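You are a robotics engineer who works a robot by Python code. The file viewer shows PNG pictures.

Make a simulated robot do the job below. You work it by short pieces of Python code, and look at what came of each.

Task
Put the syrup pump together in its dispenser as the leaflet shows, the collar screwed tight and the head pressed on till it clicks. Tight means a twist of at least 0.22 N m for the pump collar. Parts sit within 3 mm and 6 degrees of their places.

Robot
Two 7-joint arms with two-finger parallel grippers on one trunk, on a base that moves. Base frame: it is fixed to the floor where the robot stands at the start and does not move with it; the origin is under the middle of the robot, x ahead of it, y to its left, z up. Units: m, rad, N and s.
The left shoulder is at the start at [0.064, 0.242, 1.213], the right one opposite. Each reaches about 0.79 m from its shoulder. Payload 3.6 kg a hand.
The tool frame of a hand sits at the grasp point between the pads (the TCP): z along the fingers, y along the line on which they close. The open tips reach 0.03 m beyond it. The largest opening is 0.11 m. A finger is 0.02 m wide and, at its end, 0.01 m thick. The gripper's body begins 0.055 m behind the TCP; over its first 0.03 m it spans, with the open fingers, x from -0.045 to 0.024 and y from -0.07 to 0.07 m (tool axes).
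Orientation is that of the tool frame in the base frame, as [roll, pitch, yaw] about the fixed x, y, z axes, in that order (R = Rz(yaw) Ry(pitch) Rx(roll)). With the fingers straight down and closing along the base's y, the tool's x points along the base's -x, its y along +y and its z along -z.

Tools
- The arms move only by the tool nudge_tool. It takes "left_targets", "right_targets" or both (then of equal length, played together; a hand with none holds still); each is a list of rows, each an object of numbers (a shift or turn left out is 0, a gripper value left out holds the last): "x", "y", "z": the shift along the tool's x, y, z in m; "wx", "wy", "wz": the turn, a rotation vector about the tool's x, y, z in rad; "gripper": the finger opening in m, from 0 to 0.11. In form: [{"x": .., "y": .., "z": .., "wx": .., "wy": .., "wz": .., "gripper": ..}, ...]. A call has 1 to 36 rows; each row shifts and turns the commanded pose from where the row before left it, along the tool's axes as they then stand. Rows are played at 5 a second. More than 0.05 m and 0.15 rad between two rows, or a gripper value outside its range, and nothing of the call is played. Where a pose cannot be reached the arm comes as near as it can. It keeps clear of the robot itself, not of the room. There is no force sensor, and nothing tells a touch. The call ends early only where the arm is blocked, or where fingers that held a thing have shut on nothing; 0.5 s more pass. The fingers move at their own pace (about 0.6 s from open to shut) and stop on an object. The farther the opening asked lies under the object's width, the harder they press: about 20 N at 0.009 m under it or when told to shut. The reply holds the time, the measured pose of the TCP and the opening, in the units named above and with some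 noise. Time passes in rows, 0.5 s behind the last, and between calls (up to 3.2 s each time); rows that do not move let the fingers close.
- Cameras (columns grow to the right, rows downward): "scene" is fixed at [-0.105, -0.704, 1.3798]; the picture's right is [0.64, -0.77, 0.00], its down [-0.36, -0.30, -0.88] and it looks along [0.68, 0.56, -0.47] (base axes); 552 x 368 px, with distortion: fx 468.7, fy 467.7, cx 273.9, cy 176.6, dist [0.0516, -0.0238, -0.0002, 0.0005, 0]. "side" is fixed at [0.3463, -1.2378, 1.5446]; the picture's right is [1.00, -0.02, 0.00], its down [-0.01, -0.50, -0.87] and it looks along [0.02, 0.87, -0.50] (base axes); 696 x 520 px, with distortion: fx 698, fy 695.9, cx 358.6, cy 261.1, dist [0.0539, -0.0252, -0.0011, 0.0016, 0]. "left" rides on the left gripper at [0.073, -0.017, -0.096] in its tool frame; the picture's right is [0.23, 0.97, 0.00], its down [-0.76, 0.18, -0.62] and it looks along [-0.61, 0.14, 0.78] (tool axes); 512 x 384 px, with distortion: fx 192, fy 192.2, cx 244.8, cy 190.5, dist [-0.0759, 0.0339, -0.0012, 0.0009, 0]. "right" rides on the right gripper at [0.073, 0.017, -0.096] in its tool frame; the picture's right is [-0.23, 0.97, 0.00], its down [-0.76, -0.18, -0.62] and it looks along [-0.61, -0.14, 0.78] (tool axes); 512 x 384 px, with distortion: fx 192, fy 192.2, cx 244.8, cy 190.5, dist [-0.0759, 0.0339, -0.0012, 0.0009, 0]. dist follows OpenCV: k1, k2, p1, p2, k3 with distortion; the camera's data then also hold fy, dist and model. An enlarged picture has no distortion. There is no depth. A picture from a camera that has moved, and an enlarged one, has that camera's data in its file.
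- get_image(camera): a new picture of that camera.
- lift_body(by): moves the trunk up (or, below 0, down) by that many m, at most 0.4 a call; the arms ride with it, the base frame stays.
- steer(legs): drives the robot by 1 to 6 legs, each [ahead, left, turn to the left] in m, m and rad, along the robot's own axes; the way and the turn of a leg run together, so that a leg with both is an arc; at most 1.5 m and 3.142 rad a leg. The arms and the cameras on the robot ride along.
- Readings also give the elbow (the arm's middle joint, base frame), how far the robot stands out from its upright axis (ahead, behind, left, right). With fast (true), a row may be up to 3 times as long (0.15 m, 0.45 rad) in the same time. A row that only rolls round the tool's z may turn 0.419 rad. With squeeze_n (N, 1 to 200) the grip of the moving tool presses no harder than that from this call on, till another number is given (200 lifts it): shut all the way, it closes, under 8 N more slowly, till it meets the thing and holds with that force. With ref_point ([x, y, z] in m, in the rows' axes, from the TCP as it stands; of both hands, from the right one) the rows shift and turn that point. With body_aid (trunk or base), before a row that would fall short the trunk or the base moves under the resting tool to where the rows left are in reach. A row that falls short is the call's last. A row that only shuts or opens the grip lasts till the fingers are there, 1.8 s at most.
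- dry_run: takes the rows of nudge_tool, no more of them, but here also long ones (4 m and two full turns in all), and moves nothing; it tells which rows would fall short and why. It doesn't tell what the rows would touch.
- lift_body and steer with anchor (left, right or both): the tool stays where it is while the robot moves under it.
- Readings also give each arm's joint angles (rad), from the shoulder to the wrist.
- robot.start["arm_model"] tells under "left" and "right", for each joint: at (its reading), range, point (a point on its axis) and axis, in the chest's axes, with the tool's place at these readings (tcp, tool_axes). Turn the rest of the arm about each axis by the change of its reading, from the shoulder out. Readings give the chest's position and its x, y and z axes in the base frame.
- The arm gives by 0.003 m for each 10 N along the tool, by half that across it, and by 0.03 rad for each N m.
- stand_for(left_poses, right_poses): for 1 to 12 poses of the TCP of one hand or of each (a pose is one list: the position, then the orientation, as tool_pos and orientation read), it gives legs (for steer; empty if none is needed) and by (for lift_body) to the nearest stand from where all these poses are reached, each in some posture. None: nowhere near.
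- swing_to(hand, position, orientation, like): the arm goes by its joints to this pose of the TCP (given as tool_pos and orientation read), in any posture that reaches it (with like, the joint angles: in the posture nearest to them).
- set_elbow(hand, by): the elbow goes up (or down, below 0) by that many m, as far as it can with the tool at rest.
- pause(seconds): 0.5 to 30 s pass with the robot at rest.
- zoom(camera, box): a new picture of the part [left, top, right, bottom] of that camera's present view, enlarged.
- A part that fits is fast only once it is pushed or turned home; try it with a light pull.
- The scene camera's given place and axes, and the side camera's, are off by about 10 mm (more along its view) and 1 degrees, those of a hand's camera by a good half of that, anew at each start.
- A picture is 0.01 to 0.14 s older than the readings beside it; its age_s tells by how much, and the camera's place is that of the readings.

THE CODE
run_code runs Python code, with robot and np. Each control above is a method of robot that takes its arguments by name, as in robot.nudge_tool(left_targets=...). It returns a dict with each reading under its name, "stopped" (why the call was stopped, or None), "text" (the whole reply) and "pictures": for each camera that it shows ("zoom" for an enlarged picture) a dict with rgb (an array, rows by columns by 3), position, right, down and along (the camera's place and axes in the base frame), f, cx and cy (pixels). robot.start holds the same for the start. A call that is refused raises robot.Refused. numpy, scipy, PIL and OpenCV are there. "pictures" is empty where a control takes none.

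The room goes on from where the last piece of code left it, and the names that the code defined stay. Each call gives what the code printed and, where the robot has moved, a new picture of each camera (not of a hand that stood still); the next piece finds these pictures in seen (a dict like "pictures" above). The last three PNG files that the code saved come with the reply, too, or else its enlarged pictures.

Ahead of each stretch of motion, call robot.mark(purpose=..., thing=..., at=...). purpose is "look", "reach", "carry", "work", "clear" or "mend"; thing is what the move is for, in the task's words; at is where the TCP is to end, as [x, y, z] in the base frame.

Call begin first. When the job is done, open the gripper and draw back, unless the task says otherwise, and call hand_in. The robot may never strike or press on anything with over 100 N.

Request:
begin()

```text
The code runs in /workdir/runs/start0.
time: 0.0
left_tool_pos: [0.3472, -0.0404, 1.1347]
left_orientation: [3.14, -0.001, 3.141]
left_grip_width: 0.1102
left_joint angles: [2.19, 0.115, -1.682, 1.827, -1.614, 1.689, -2.009]
left_elbow: [0.3435, 0.25, 1.3593]
right_tool_pos: [0.3206, -0.472, 1.2183]
right_orientation: [3.139, 0.0, -3.141]
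right_grip_width: 0.1101
right_joint angles: [0.394, 2.402, -0.291, 1.908, 2.861, -1.677, 0.532]
right_elbow: [0.0322, -0.4558, 1.4368]
trunk travel left (down, up): [-0.328, 0.435]
robot x, y, heading: [-0.0018, 0.0026, 0.001]
stands out: [0.42, 0.27, 0.309, 0.542]
chest position: [0.045, -0.0006, 1.2144]
chest axes: [[0.9923, 0.0, -0.1236], [0.0, 1.0, 0.0002], [0.1236, -0.0002, 0.9923]]
at 0 s; pictures: scene, right, left, side
```

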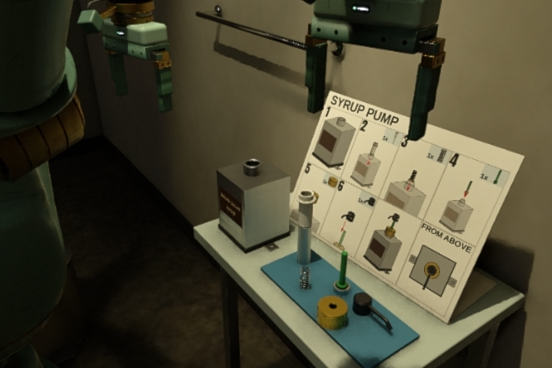

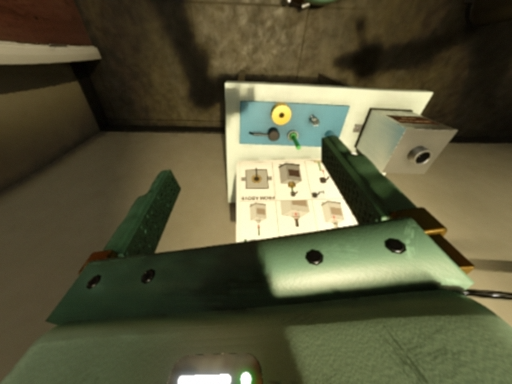

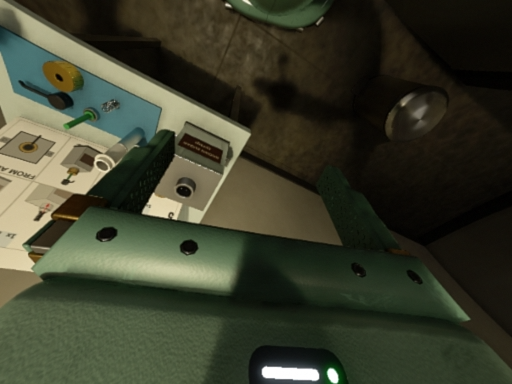

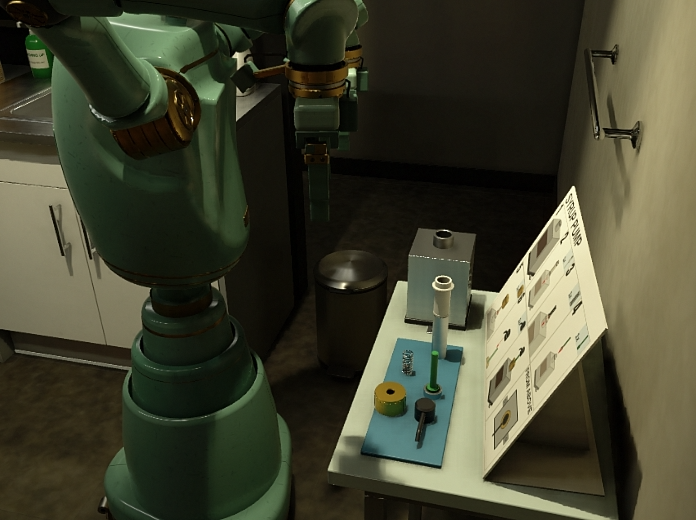

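```python
from PIL import Image
import cv2, json
def save(p,name):
    Image.fromarray(np.asarray(p['rgb']).astype(np.uint8)).save(name)
def zoom(cam,box,name=None):
    r=robot.zoom(camera=cam,box=box); p=r['pictures']['zoom']
    if name: save(p,name)
    return p
z=zoom('scene',[285,80,535,330],'z1.png')
print({k:(v if k!='rgb' else v.shape) for k,v in z.items()})
z=zoom('scene',[290,90,420,210],'z2.png')
z=zoom('scene',[280,160,420,280],'z3.png')
print(robot.start.keys())
for c,p in robot.start['pictures'].items(): print(c,{k:(v if k!='rgb' else v.shape) for k,v in p.items()})
print(robot.start['arm_model'])
```

```text
{'position': array([-0.105 , -0.704 ,  1.3798]), 'right': array([ 0.6364, -0.7714,  0.    ]), 'down': array([-0.36  , -0.297 , -0.8844]), 'along': array([ 0.6822,  0.5628, -0.4667]), 'f': 699.2, 'cx': 127.0, 'cy': 144.1, 'age_s': 0.079, 'rgb': (372, 552, 3)}
dict_keys(['stopped', 'text', 'time', 'left_tool_pos', 'left_orientation', 'left_grip_width', 'left_joint angles', 'left_elbow', 'right_tool_pos', 'right_orientation', 'right_grip_width', 'right_joint angles', 'right_elbow', 'trunk travel left (down, up)', 'robot x, y, heading', 'stands out', 'chest position', 'chest axes', 'pictures', 'arm_model'])
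scene {'position': array([-0.105 , -0.704 ,  1.3798]), 'right': array([ 0.6364, -0.7714,  0.    ]), 'down': array([-0.36  , -0.297 , -0.8844]), 'along': array([ 0.6822,  0.5628, -0.4667]), 'f': 468.7, 'cx': 273.9, 'cy': 176.6, 'fy': 467.7, 'dist': array([ 0.0516, -0.0238, -0.0002,  0.0005,  0.    ]), 'model': 'radial', 'age_s': 0.079, 'rgb': (368, 552, 3)}
right {'position': array([ 0.2472, -0.4568,  1.3129]), 'right': array([ 2.285e-01,  9.736e-01, -7.000e-04]), 'down': array([ 0.7614, -0.1783,  0.6233]), 'along': array([ 0.6067, -0.143 , -0.782 ]), 'f': 192.0, 'cx': 244.8, 'cy': 190.5, 'fy': 192.2, 'dist': array([-0.0759,  0.0339, -0.0012,  0.0009,  0.    ]), 'model': 'radial', 'age_s': 0.041, 'rgb': (384, 512, 3)}
left {'position': array([ 0.2731, -0.0552,  1.2327]), 'right': array([-0.2281,  0.9736,  0.0011]), 'down': array([0.7625, 0.1779, 0.622 ]), 'along': array([ 0.6054,  0.1428, -0.783 ]), 'f': 192.0, 'cx': 244.8, 'cy': 190.5, 'fy': 192.2, 'dist': array([-0.0759,  0.0339, -0.0012,  0.0009,  0.    ]), 'model': 'radial', 'age_s': 0.015, 'rgb': (384, 512, 3)}
side {'position': array([ 0.3463, -1.2378,  1.5446]), 'right': array([ 0.9997, -0.0242,  0.    ]), 'down': array([-0.0121, -0.4992, -0.8664]), 'along': array([ 0.0209,  0.8662, -0.4993]), 'f': 698.0, 'cx': 358.6, 'cy': 261.1, 'fy': 695.9, 'dist': array([ 0.0539, -0.0252, -0.0011,  0.0016,  0.    ]), 'model': 'radial', 'age_s': 0.094, 'rgb': (520, 696, 3)}
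{'left': {'at': [2.19074, 0.11467, -1.68215, 1.82684, -1.61373, 1.68878, -2.00905], 'range': [[-1.15192, 2.96706], [-0.40143, 2.56563], [-2.56563, 2.56563], [0.03491, 2.51327], [-2.86234, 2.86234], [-2.86234, 2.86234], [-3.00197, 3.00197]], 'point': [[0.0195, 0.1739, 0.0002], [0.0195, 0.242, 0.0002], [0.0952, 0.2527, 0.0542], [0.2763, 0.2489, 0.1796], [0.2954, 0.1542, 0.1801], [0.2851, -0.0386, 0.1469], [0.2919, -0.0386, 0.0923]], 'axis': [[0.0, -1.0, 0.0002], [-0.5813, 0.0002, 0.8137], [-0.8084, -0.1145, -0.5774], [0.5673, 0.1102, -0.8161], [0.0528, 0.9841, 0.1695], [0.7162, 0.3677, 0.5931], [-0.1236, 0.0002, 0.9923]], 'slides': [False, False, False, False, False, False, False], 'tcp': [0.3085, -0.0386, -0.0416], 'tool_axes': [[-0.9923, -0.0001, -0.1236], [-0.0001, 1.0, -0.0002], [0.1236, -0.0002, -0.9923]]}, 'right': {'at': [0.39392, 2.4014, -0.29077, 1.90834, 2.8599, -1.67744, 0.53285], 'range': [[-1.15192, 2.96706], [-0.40143, 2.56563], [-2.56563, 2.56563], [0.03491, 2.51327], [-2.86234, 2.86234], [-2.86234, 2.86234], [-3.00197, 3.00197]], 'point': [[0.0195, -0.1734, 0.0003], [0.0195, -0.2415, 0.0003], [-0.0071, -0.3046, 0.0641], [-0.0411, -0.458, 0.2185], [0.0524, -0.4764, 0.2348], [0.248, -0.4718, 0.2256], [0.2548, -0.4718, 0.171]], 'axis': [[0.0, -1.0, 0.0002], [-0.9232, -0.0001, -0.3842], [-0.2837, -0.6743, 0.6818], [0.0164, 0.7075, 0.7065], [0.9986, 0.0236, -0.0469], [0.4978, -0.7467, -0.4412], [0.124, -0.0009, -0.9923]], 'slides': [False, False, False, False, False, False, False], 'tcp': [0.2715, -0.472, 0.0371], 'tool_axes': [[-0.9923, 0.0008, -0.124], [0.0009, 1.0, -0.0008], [0.124, -0.0009, -0.9923]]}}
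at 0 s; pictures: z1.png, z2.png, z3.png
```

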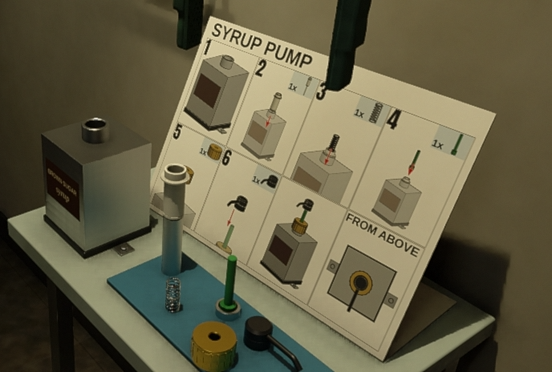

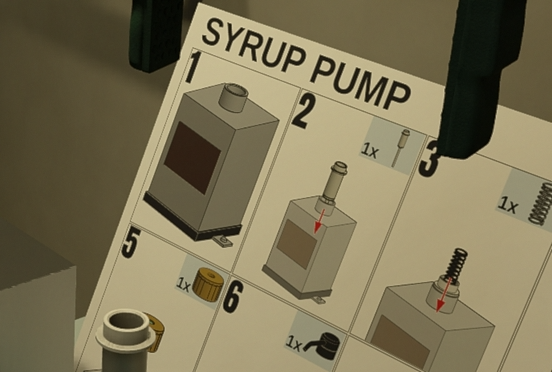

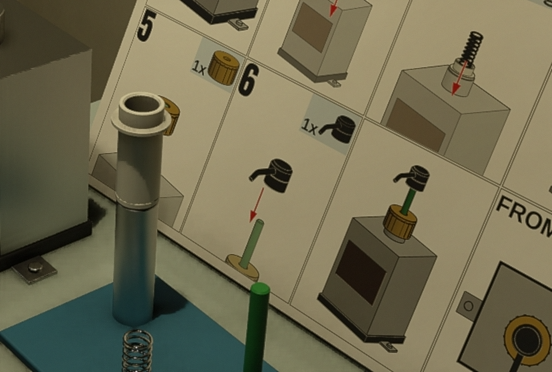

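```python
z=zoom('scene',[425,140,525,240],'z1.png')
z=zoom('scene',[395,215,485,310],'z2.png')
z=zoom('scene',[340,195,420,285],'z3.png')
```

```text
at 0 s; pictures: z1.png, z2.png, z3.png
```

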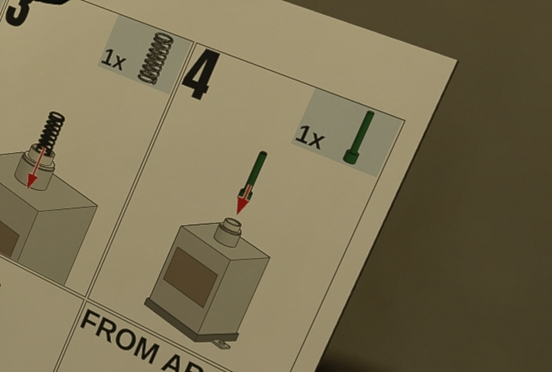

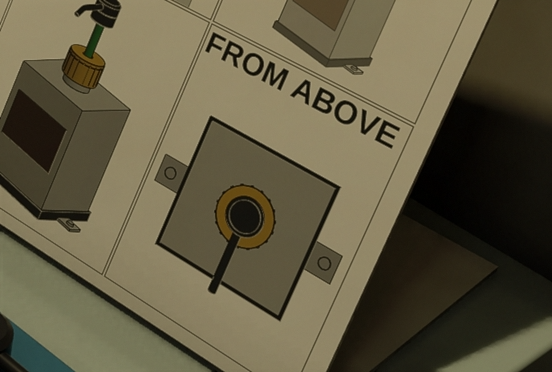

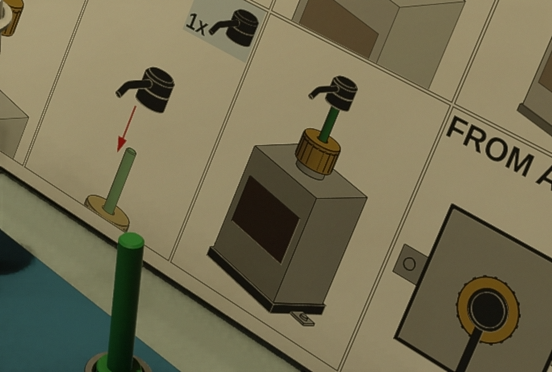

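```python
z=zoom('scene',[290,240,400,340],'z1.png')
z=zoom('side',[350,330,480,460],'z2.png')
z=zoom('side',[380,215,510,375],'z3.png')
```

```text
at 0 s; pictures: z1.png, z2.png, z3.png
```

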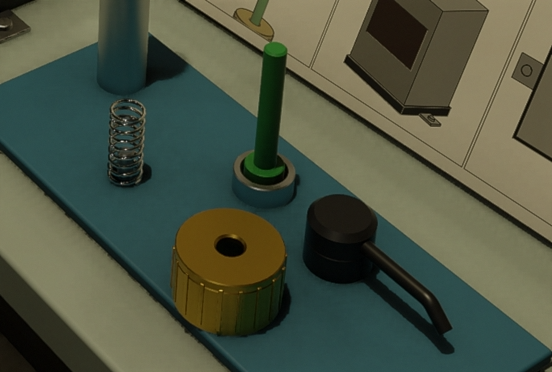

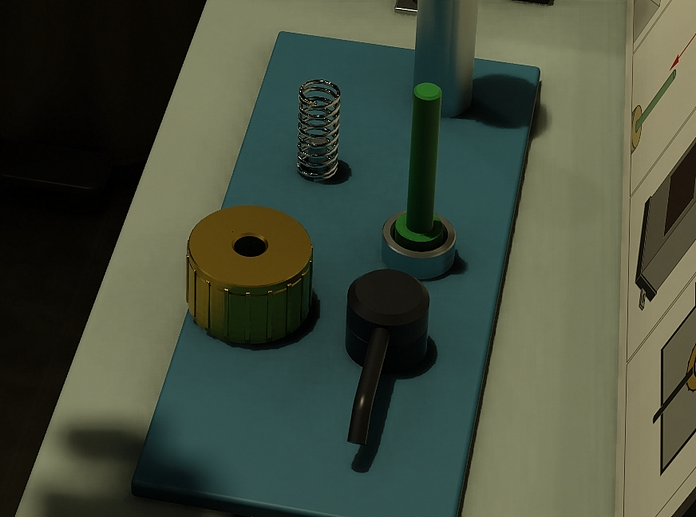

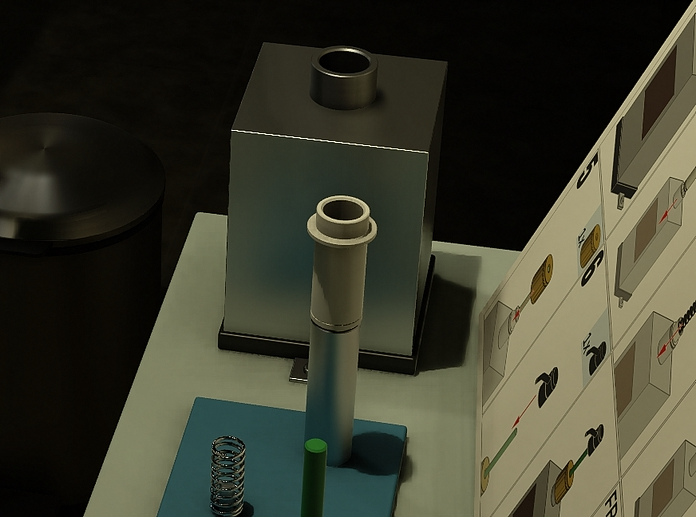

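```python
z=zoom('side',[475,265,555,345],'z1.png')
z=zoom('scene',[360,110,420,160],'z2.png')
z=zoom('right',[225,150,365,245],'z3.png')
```

```text
at 0 s; pictures: z1.png, z2.png, z3.png
```

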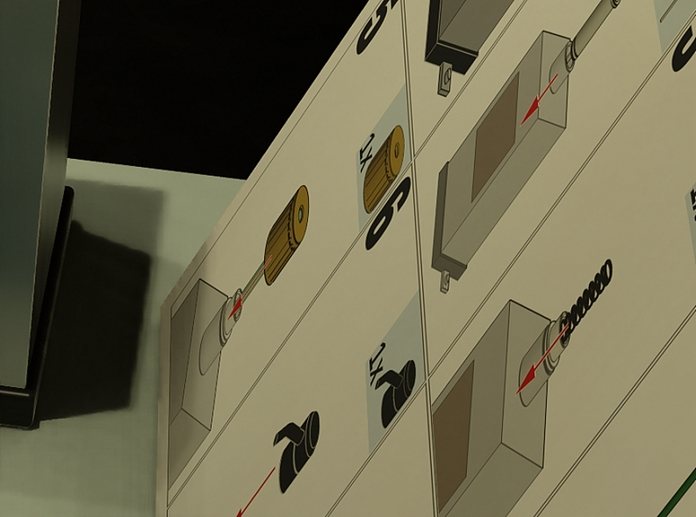

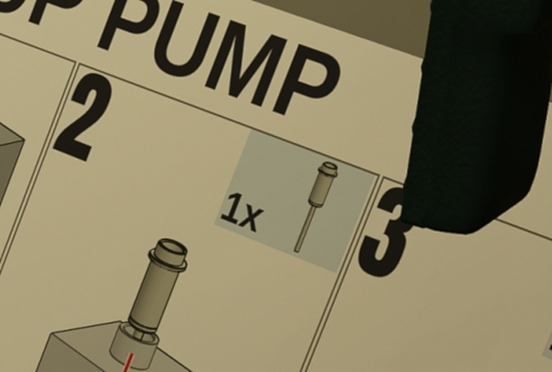

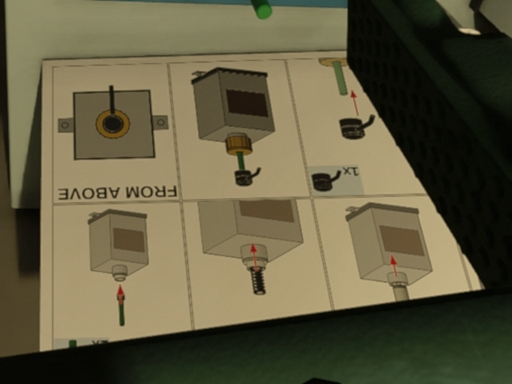

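```python
zr1=zoom('right',[235,85,355,175],'z1.png')
zr2=zoom('right',[345,90,465,180],'z2.png')
zl1=zoom('left',[140,115,260,215],'z3.png')
for z in (zr1,zr2,zl1): print({k:(v if k!='rgb' else v.shape) for k,v in z.items()})
```

```text
{'position': array([ 0.2472, -0.4568,  1.3129]), 'right': array([ 2.285e-01,  9.736e-01, -7.000e-04]), 'down': array([ 0.7614, -0.1783,  0.6233]), 'along': array([ 0.6067, -0.143 , -0.782 ]), 'f': 789.7, 'cx': 42.4, 'cy': 447.6, 'age_s': 0.041, 'rgb': (384, 512, 3)}
{'position': array([ 0.2472, -0.4568,  1.3129]), 'right': array([ 2.285e-01,  9.736e-01, -7.000e-04]), 'down': array([ 0.7614, -0.1783,  0.6233]), 'along': array([ 0.6067, -0.143 , -0.782 ]), 'f': 776.9, 'cx': -412.7, 'cy': 424.1, 'age_s': 0.041, 'rgb': (384, 512, 3)}
{'position': array([ 0.2731, -0.0552,  1.2327]), 'right': array([-0.2281,  0.9736,  0.0011]), 'down': array([0.7625, 0.1779, 0.622 ]), 'along': array([ 0.6054,  0.1428, -0.783 ]), 'f': 718.3, 'cx': 429.3, 'cy': 290.1, 'age_s': 0.015, 'rgb': (384, 512, 3)}
at 0 s; pictures: z1.png, z2.png, z3.png
```

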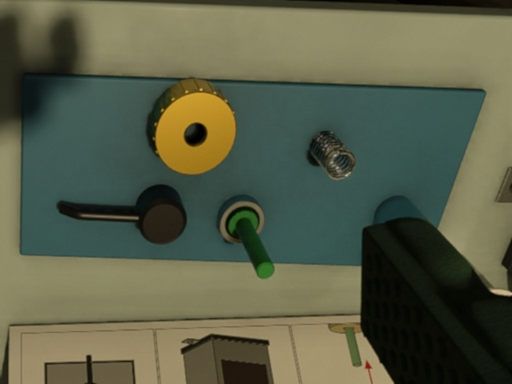

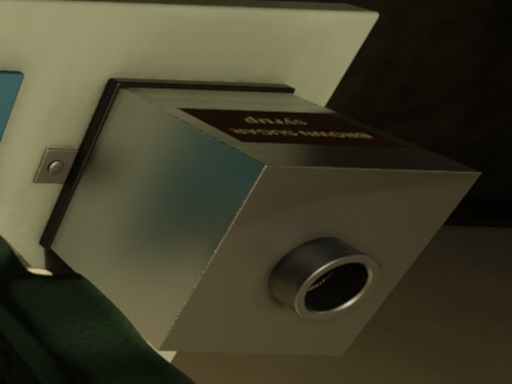

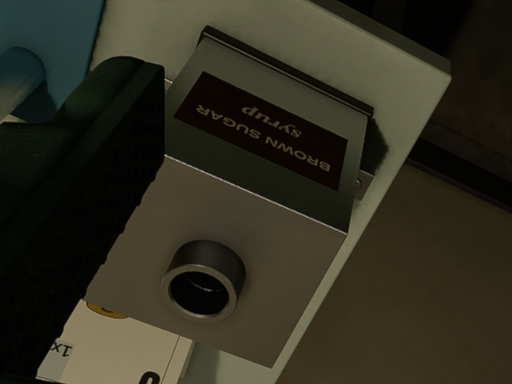

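```python
from scipy.spatial.transform import Rotation as Rot
from scipy.optimize import least_squares
S=robot.start; P0=S['pictures']
def ray(p,u,v):
    if 'dist' in p:
        K=np.array([[p['f'],0,p['cx']],[0,p['fy'],p['cy']],[0,0,1]])
        x,y=cv2.undistortPoints(np.array([[[u,v]]],float),K,np.array(p['dist']))[0,0]
    else:
        x=(u-p['cx'])/p['f']; y=(v-p['cy'])/p['f']
    d=x*p['right']+y*p['down']+p['along']
    return np.array(p['position']),d/np.linalg.norm(d)
def tri(rs):
    A=np.zeros((3,3));b=np.zeros(3)
    for o,d in rs:
        M=np.eye(3)-np.outer(d,d);A+=M;b+=M@o
    X=np.linalg.solve(A,b)
    return X,[round(1000*float(np.linalg.norm(np.cross(X-o,d))),1) for o,d in rs]
np.set_printoptions(precision=4,suppress=True,linewidth=160)
obs={'neck':dict(scene=(252.5,162),side=(443,233),right=(423,156.5),left=(184,191)),
'barrel':dict(scene=(307,193.5),side=(443,280),left=(101,165)),
'spring':dict(scene=(305,269),side=(408,352),right=(317,121)),
'plunger':dict(scene=(344.5,253),side=(435,353),right=(298.5,147),left=(66,126)),
'collar':dict(scene=(332.5,306),side=(390.5,391),right=(281.5,114),left=(61,76)),
'head':dict(scene=(363,298),side=(425,404),right=(273,135),left=(58,101))}
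for k,o in obs.items(): print(k,*tri([ray(P0[c],*uv) for c,uv in o.items()]))
zl2=zoom('left',[10,45,150,180],'z1.png')
z=zoom('scene',[280,10,470,150],'z2.png')
z=zoom('side',[260,100,400,230],'z3.png')
```

```text
neck [ 0.526  -0.1195  0.9535] [8.3, 2.9, 3.7, 8.2]
barrel [ 0.5064 -0.2714  0.9466] [6.5, 3.0, 8.1]
spring [ 0.4466 -0.3188  0.838 ] [2.2, 3.9, 4.6]
plunger [ 0.4834 -0.3731  0.8744] [5.3, 4.9, 2.0, 8.8]
collar [ 0.412  -0.3972  0.8182] [6.2, 6.9, 3.5, 11.5]
head [ 0.4642 -0.4252  0.8148] [6.5, 6.7, 4.3, 11.6]
at 0 s; pictures: z1.png, z2.png, z3.png
```

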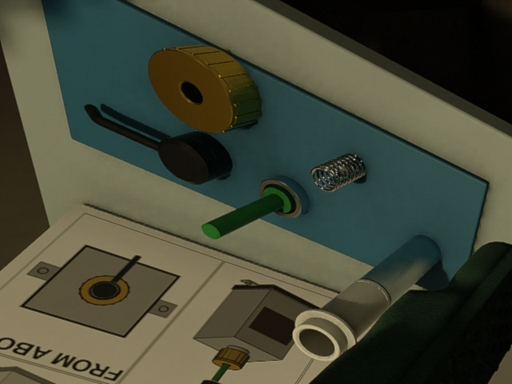

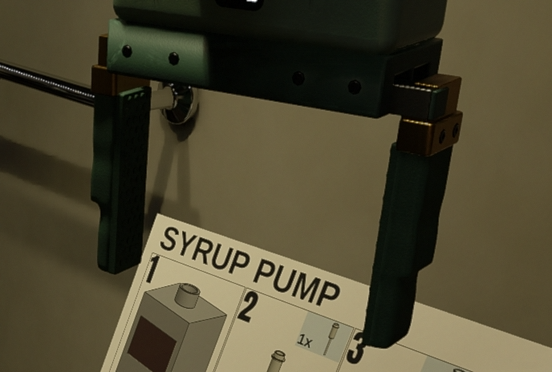

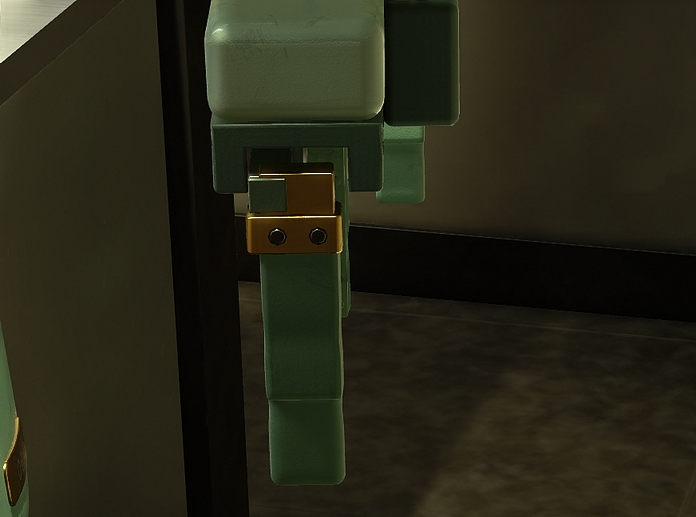

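```python
for i in range(3):
    r=robot.get_image(camera='right'); print(r.keys()); print(r['text']); print(r['pictures']['right']['position'], r['pictures']['right']['rgb'][100,100])
def proj(p,X):
    X=np.atleast_2d(X)-p['position']
    x=X@p['right']/(X@p['along']); y=X@p['down']/(X@p['along'])
    if 'dist' in p:
        k1,k2,p1,p2,k3=p['dist']; r2=x*x+y*y; g=1+k1*r2+k2*r2*r2+k3*r2**3
        xd=x*g+2*p1*x*y+p2*(r2+2*x*x); yd=y*g+p1*(r2+2*y*y)+2*p2*x*y
        return np.c_[xd*p['f']+p['cx'],yd*p['fy']+p['cy']]
    return np.c_[x*p['f']+p['cx'],y*p['f']+p['cy']]
SZ=dict(scene=(552,368),side=(696,520),left=(512,384),right=(512,384))
def zat(cam,u,v,k=6):
    W,H=SZ[cam]; w=W/k/2;h=H/k/2
    u=min(max(u,w),W-w); v=min(max(v,h),H-h)
    p=zoom(cam,[int(round(u-w)),int(round(v-h)),int(round(u+w)),int(round(v+h))]); p['cam']=cam
    return p
def show(p,name,s=2,gamma=0.6,pts=None,grid=False):
    im=(255*(np.asarray(p['rgb'])/255.)**gamma).astype(np.uint8)
    im=cv2.resize(im,None,fx=s,fy=s,interpolation=cv2.INTER_CUBIC)
    if pts is not None:
        for u,v in pts:
            if abs(u)<5000 and abs(v)<5000: cv2.circle(im,(int(round((u+.5)*s-.5)),int(round((v+.5)*s-.5))),1,(255,0,0),-1)
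    if name: Image.fromarray(im).save(name)
    return im
Z={}
Z['sc_box']=zat('scene',255,205,3.5); show(Z['sc_box'],'z1.png')
Z['sd_box']=zat('side',440,280,4.5); show(Z['sd_box'],'z2.png')
Z['l_box']=zat('left',205,165,4); show(Z['l_box'],'z3.png')
for k in Z: print(k,Z[k]['f'],Z[k]['cx'],Z[k]['cy'],Z[k]['rgb'].shape)
```

```text
dict_keys(['stopped', 'text', 'taken', 'pictures'])
taken
[ 0.2472 -0.4568  1.3129] [10  7  3]
dict_keys(['stopped', 'text', 'taken', 'pictures'])
taken
[ 0.2472 -0.4568  1.3129] [10  8  4]
dict_keys(['stopped', 'text', 'taken', 'pictures'])
taken
[ 0.2472 -0.4568  1.3129] [14 11  7]
sc_box 1640.3 341.9 86.6 (372, 552, 3)
sd_box 3102.3 -12.6 174.2 (517, 696, 3)
l_box 748.7 416.7 294.1 (384, 512, 3)
at 0 s; pictures: z1.png, z2.png, z3.png
```

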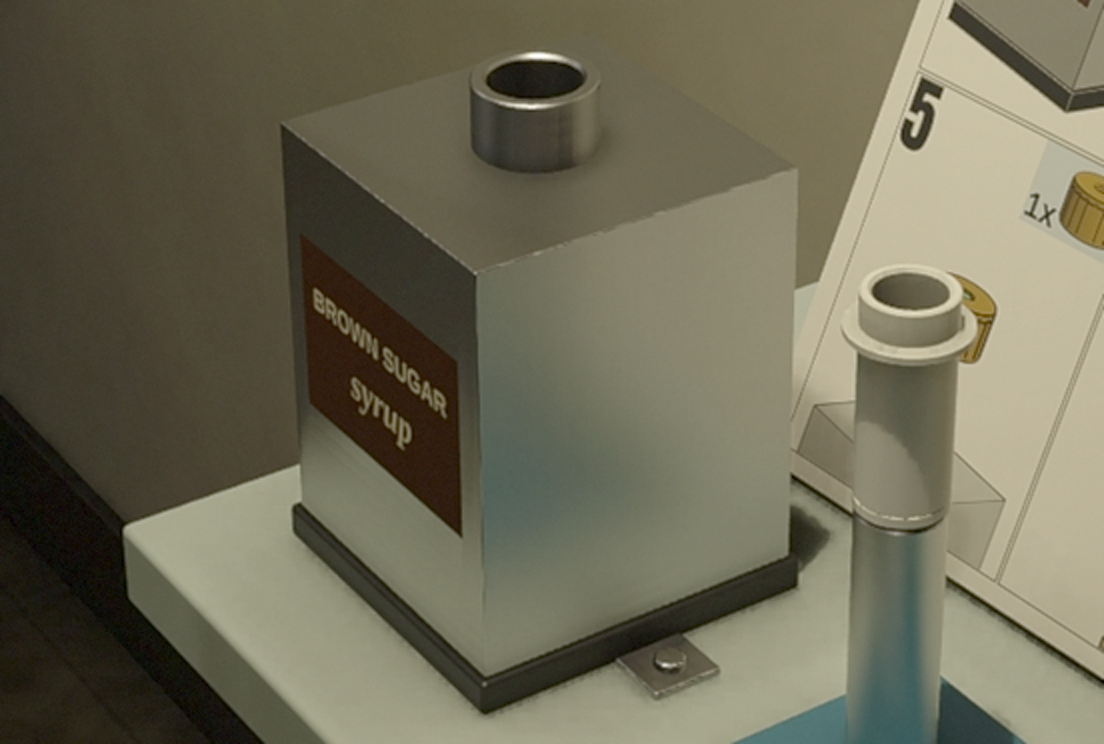

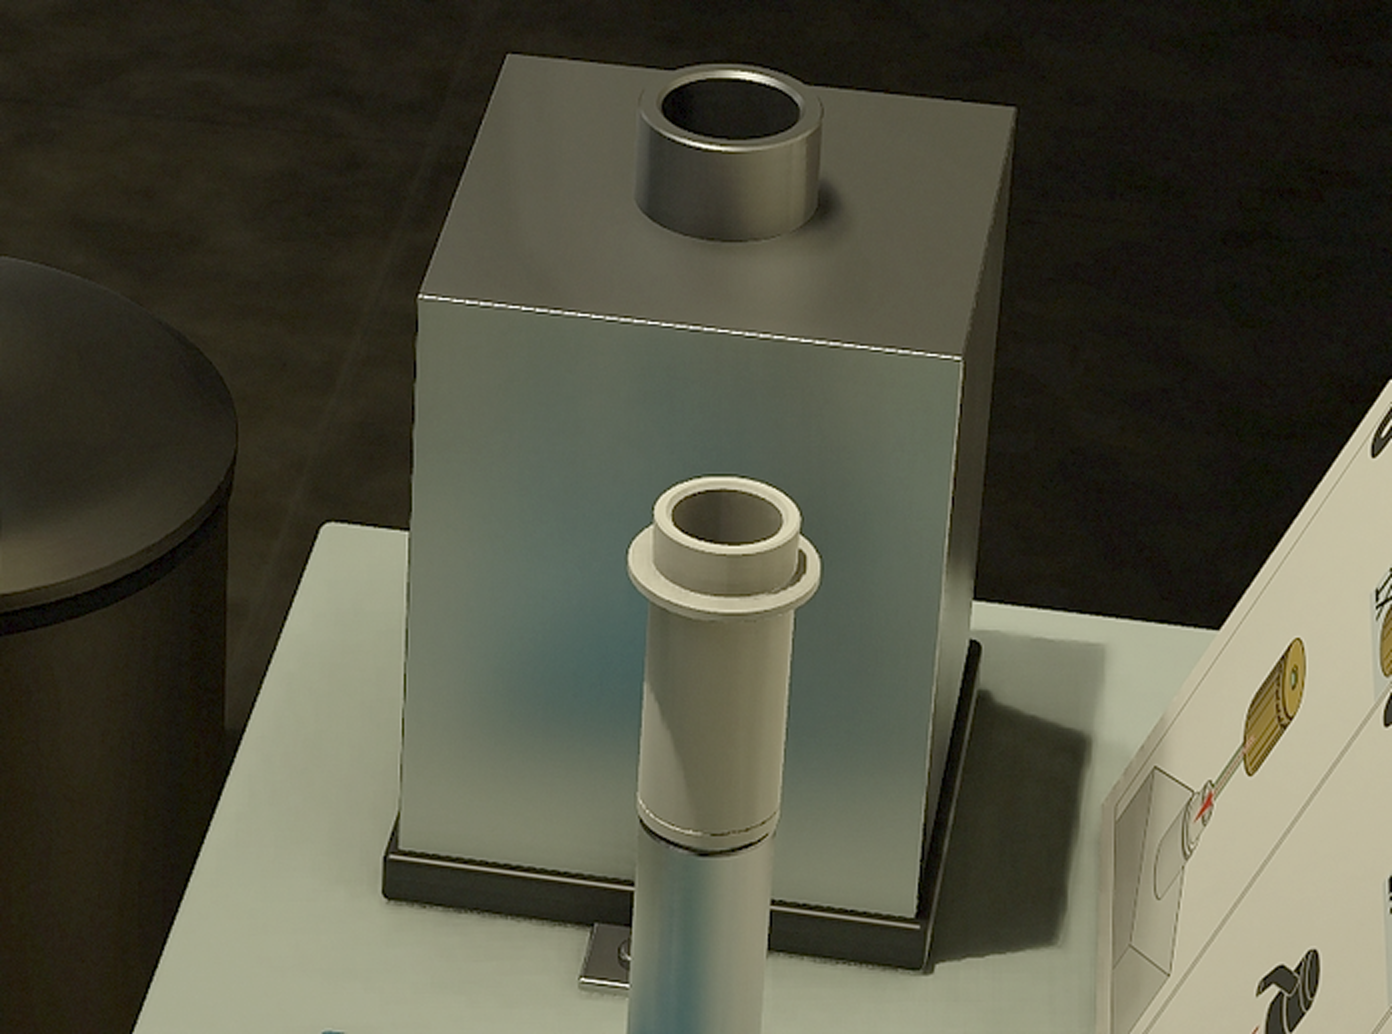

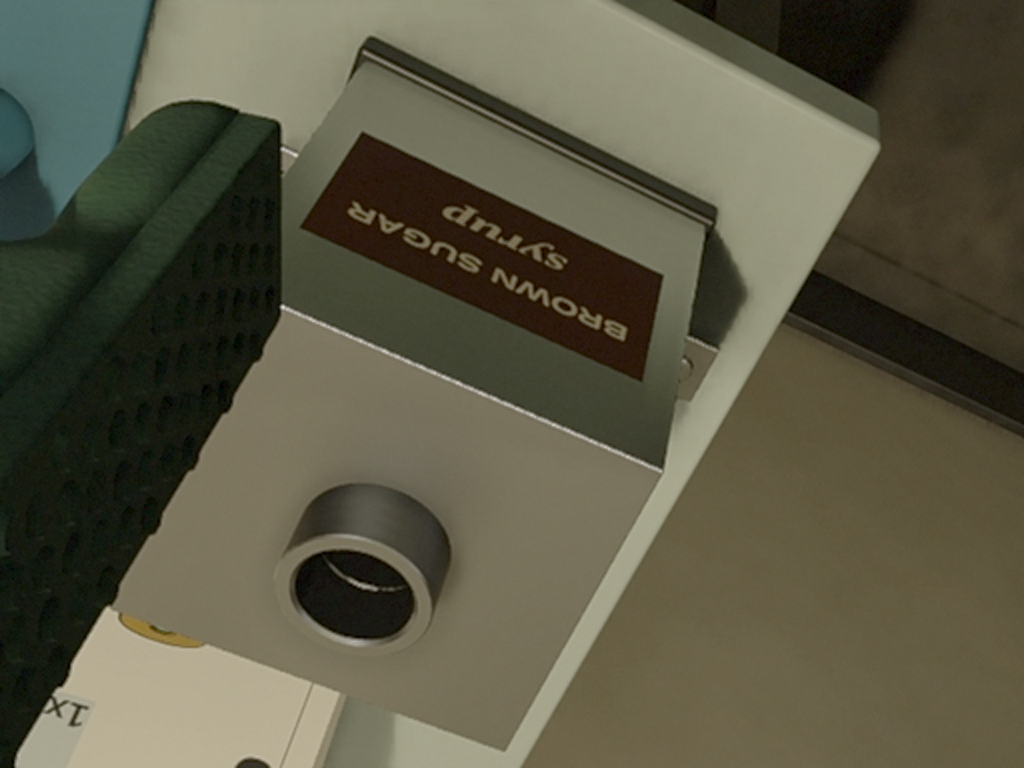

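```python
Z['r_box']=zat('right',405,135,4); show(Z['r_box'],'z1.png')
Z['r_mat']=zat('right',295,125,4); show(Z['r_mat'],'z2.png')
Z['l_mat']=zat('left',85,112,3); show(Z['l_mat'],'z3.png')
```

```text
at 0 s; pictures: z1.png, z2.png, z3.png
```

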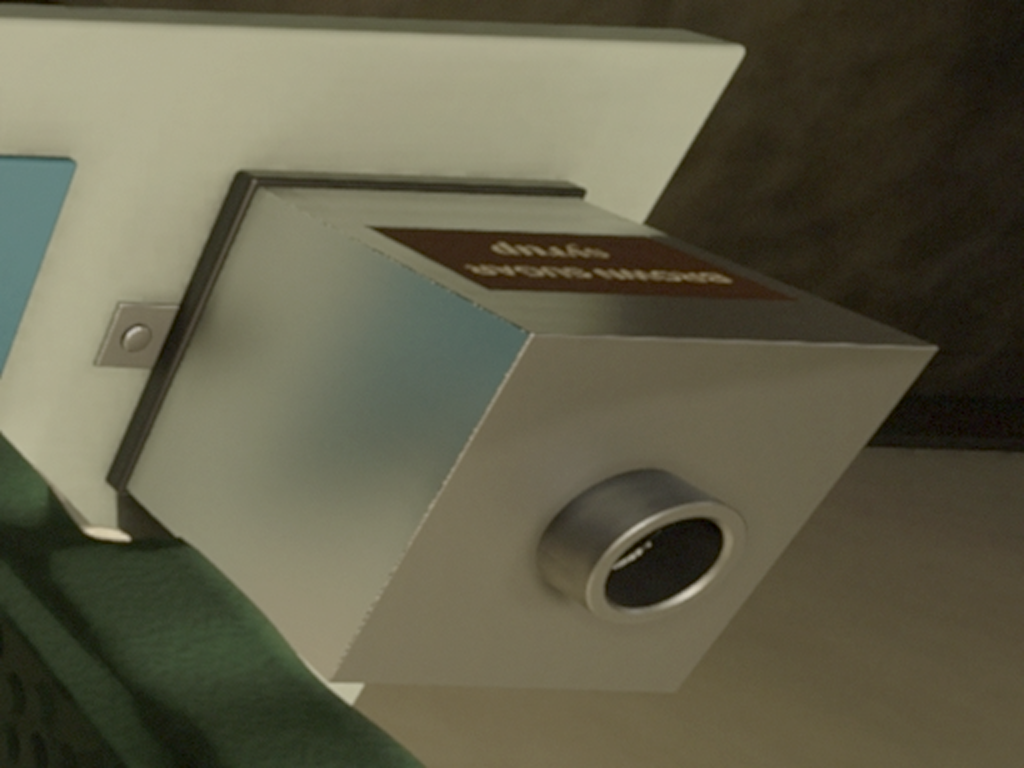

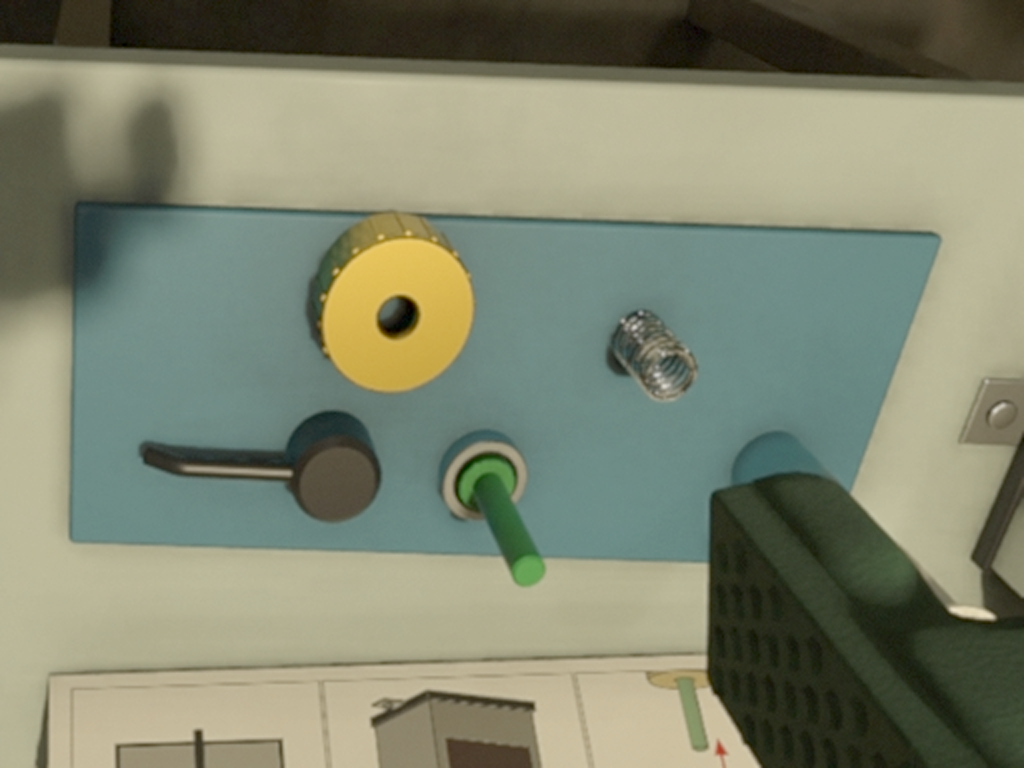

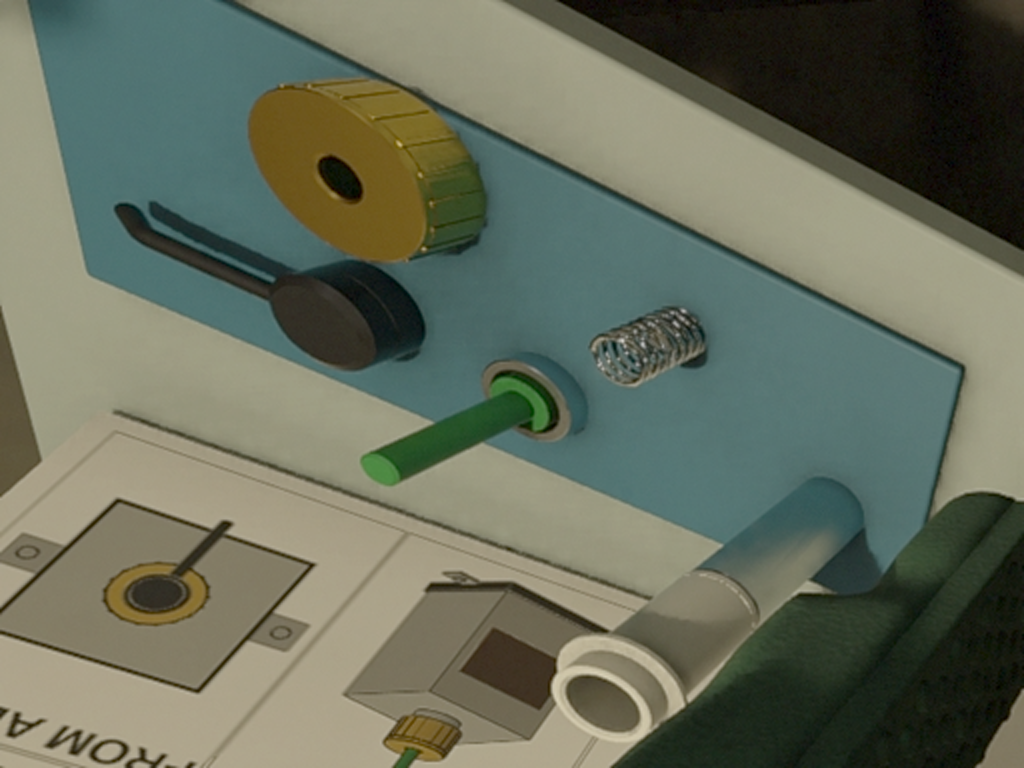

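```python
Z['sc_mat']=zat('scene',340,300,3.2); show(Z['sc_mat'],'z1.png')
Z['sd_mat']=zat('side',412,402,3.7); show(Z['sd_mat'],'z2.png')
Z['sc_rf']=zat('scene',375,90,3.6); show(Z['sc_rf'],'z3.png',gamma=0.45)
```

```text
at 0 s; pictures: z1.png, z2.png, z3.png
```

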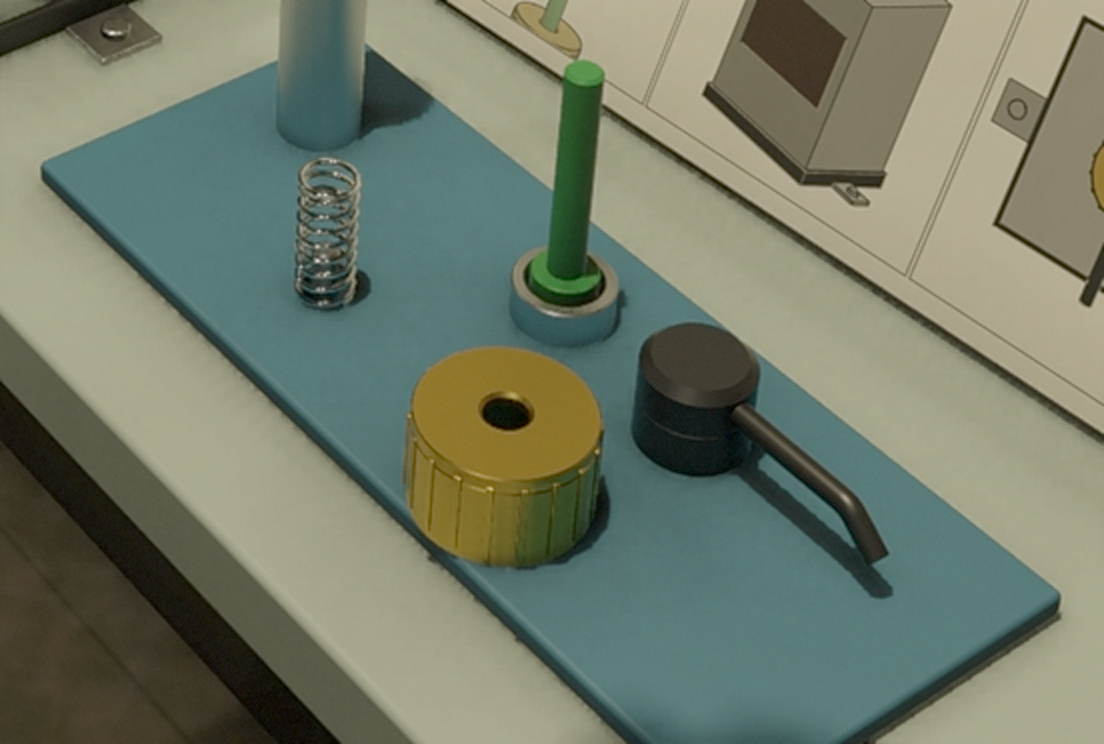

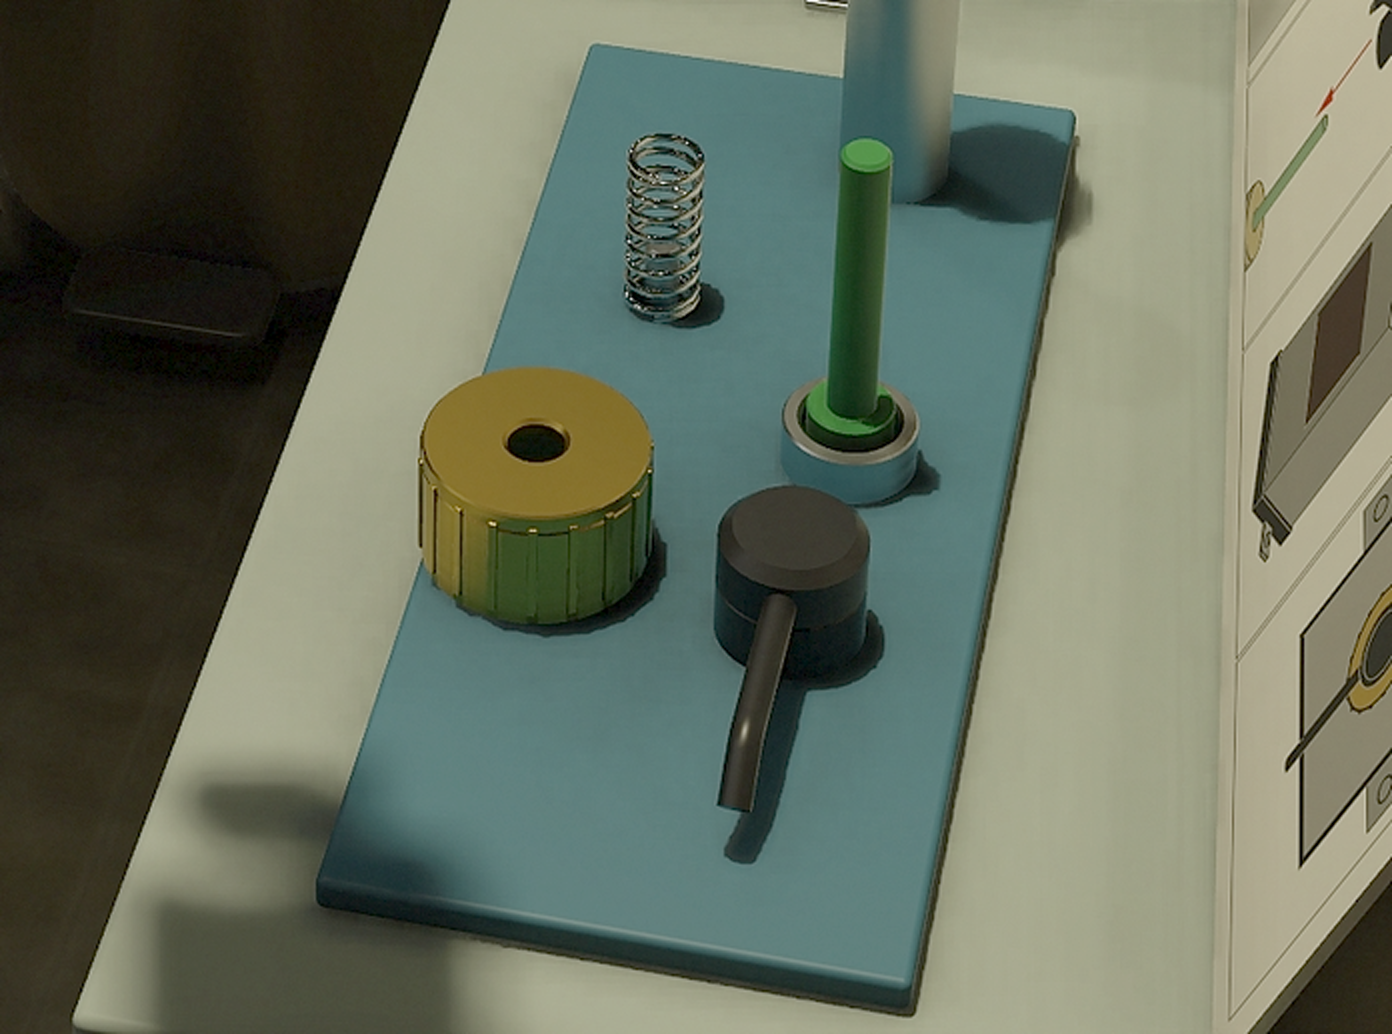

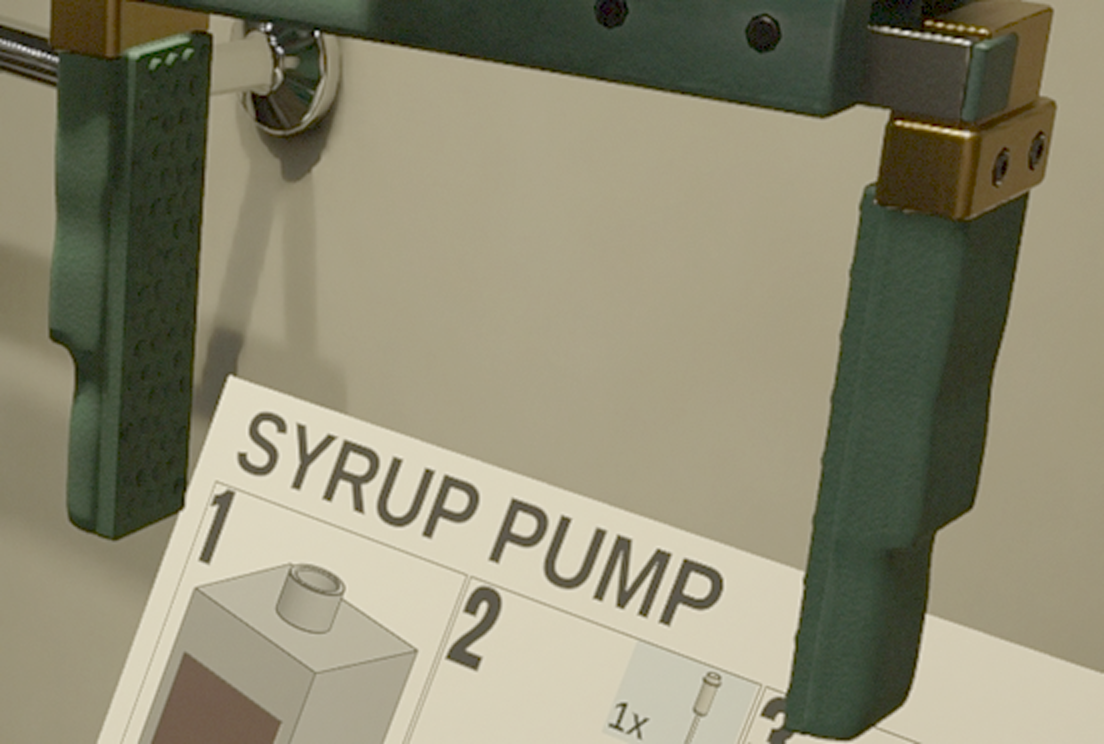

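```python
Z['sc_rh']=zat('scene',375,50,3.6); show(Z['sc_rh'],'z1.png',gamma=0.45)
Z['sd_rh']=zat('side',325,180,5.5); show(Z['sd_rh'],'z2.png',gamma=0.45)
Z['sc_lh']=zat('scene',138,75,4.5); show(Z['sc_lh'],'z3.png',gamma=0.45)
```

```text
at 0 s; pictures: z1.png, z2.png, z3.png
```

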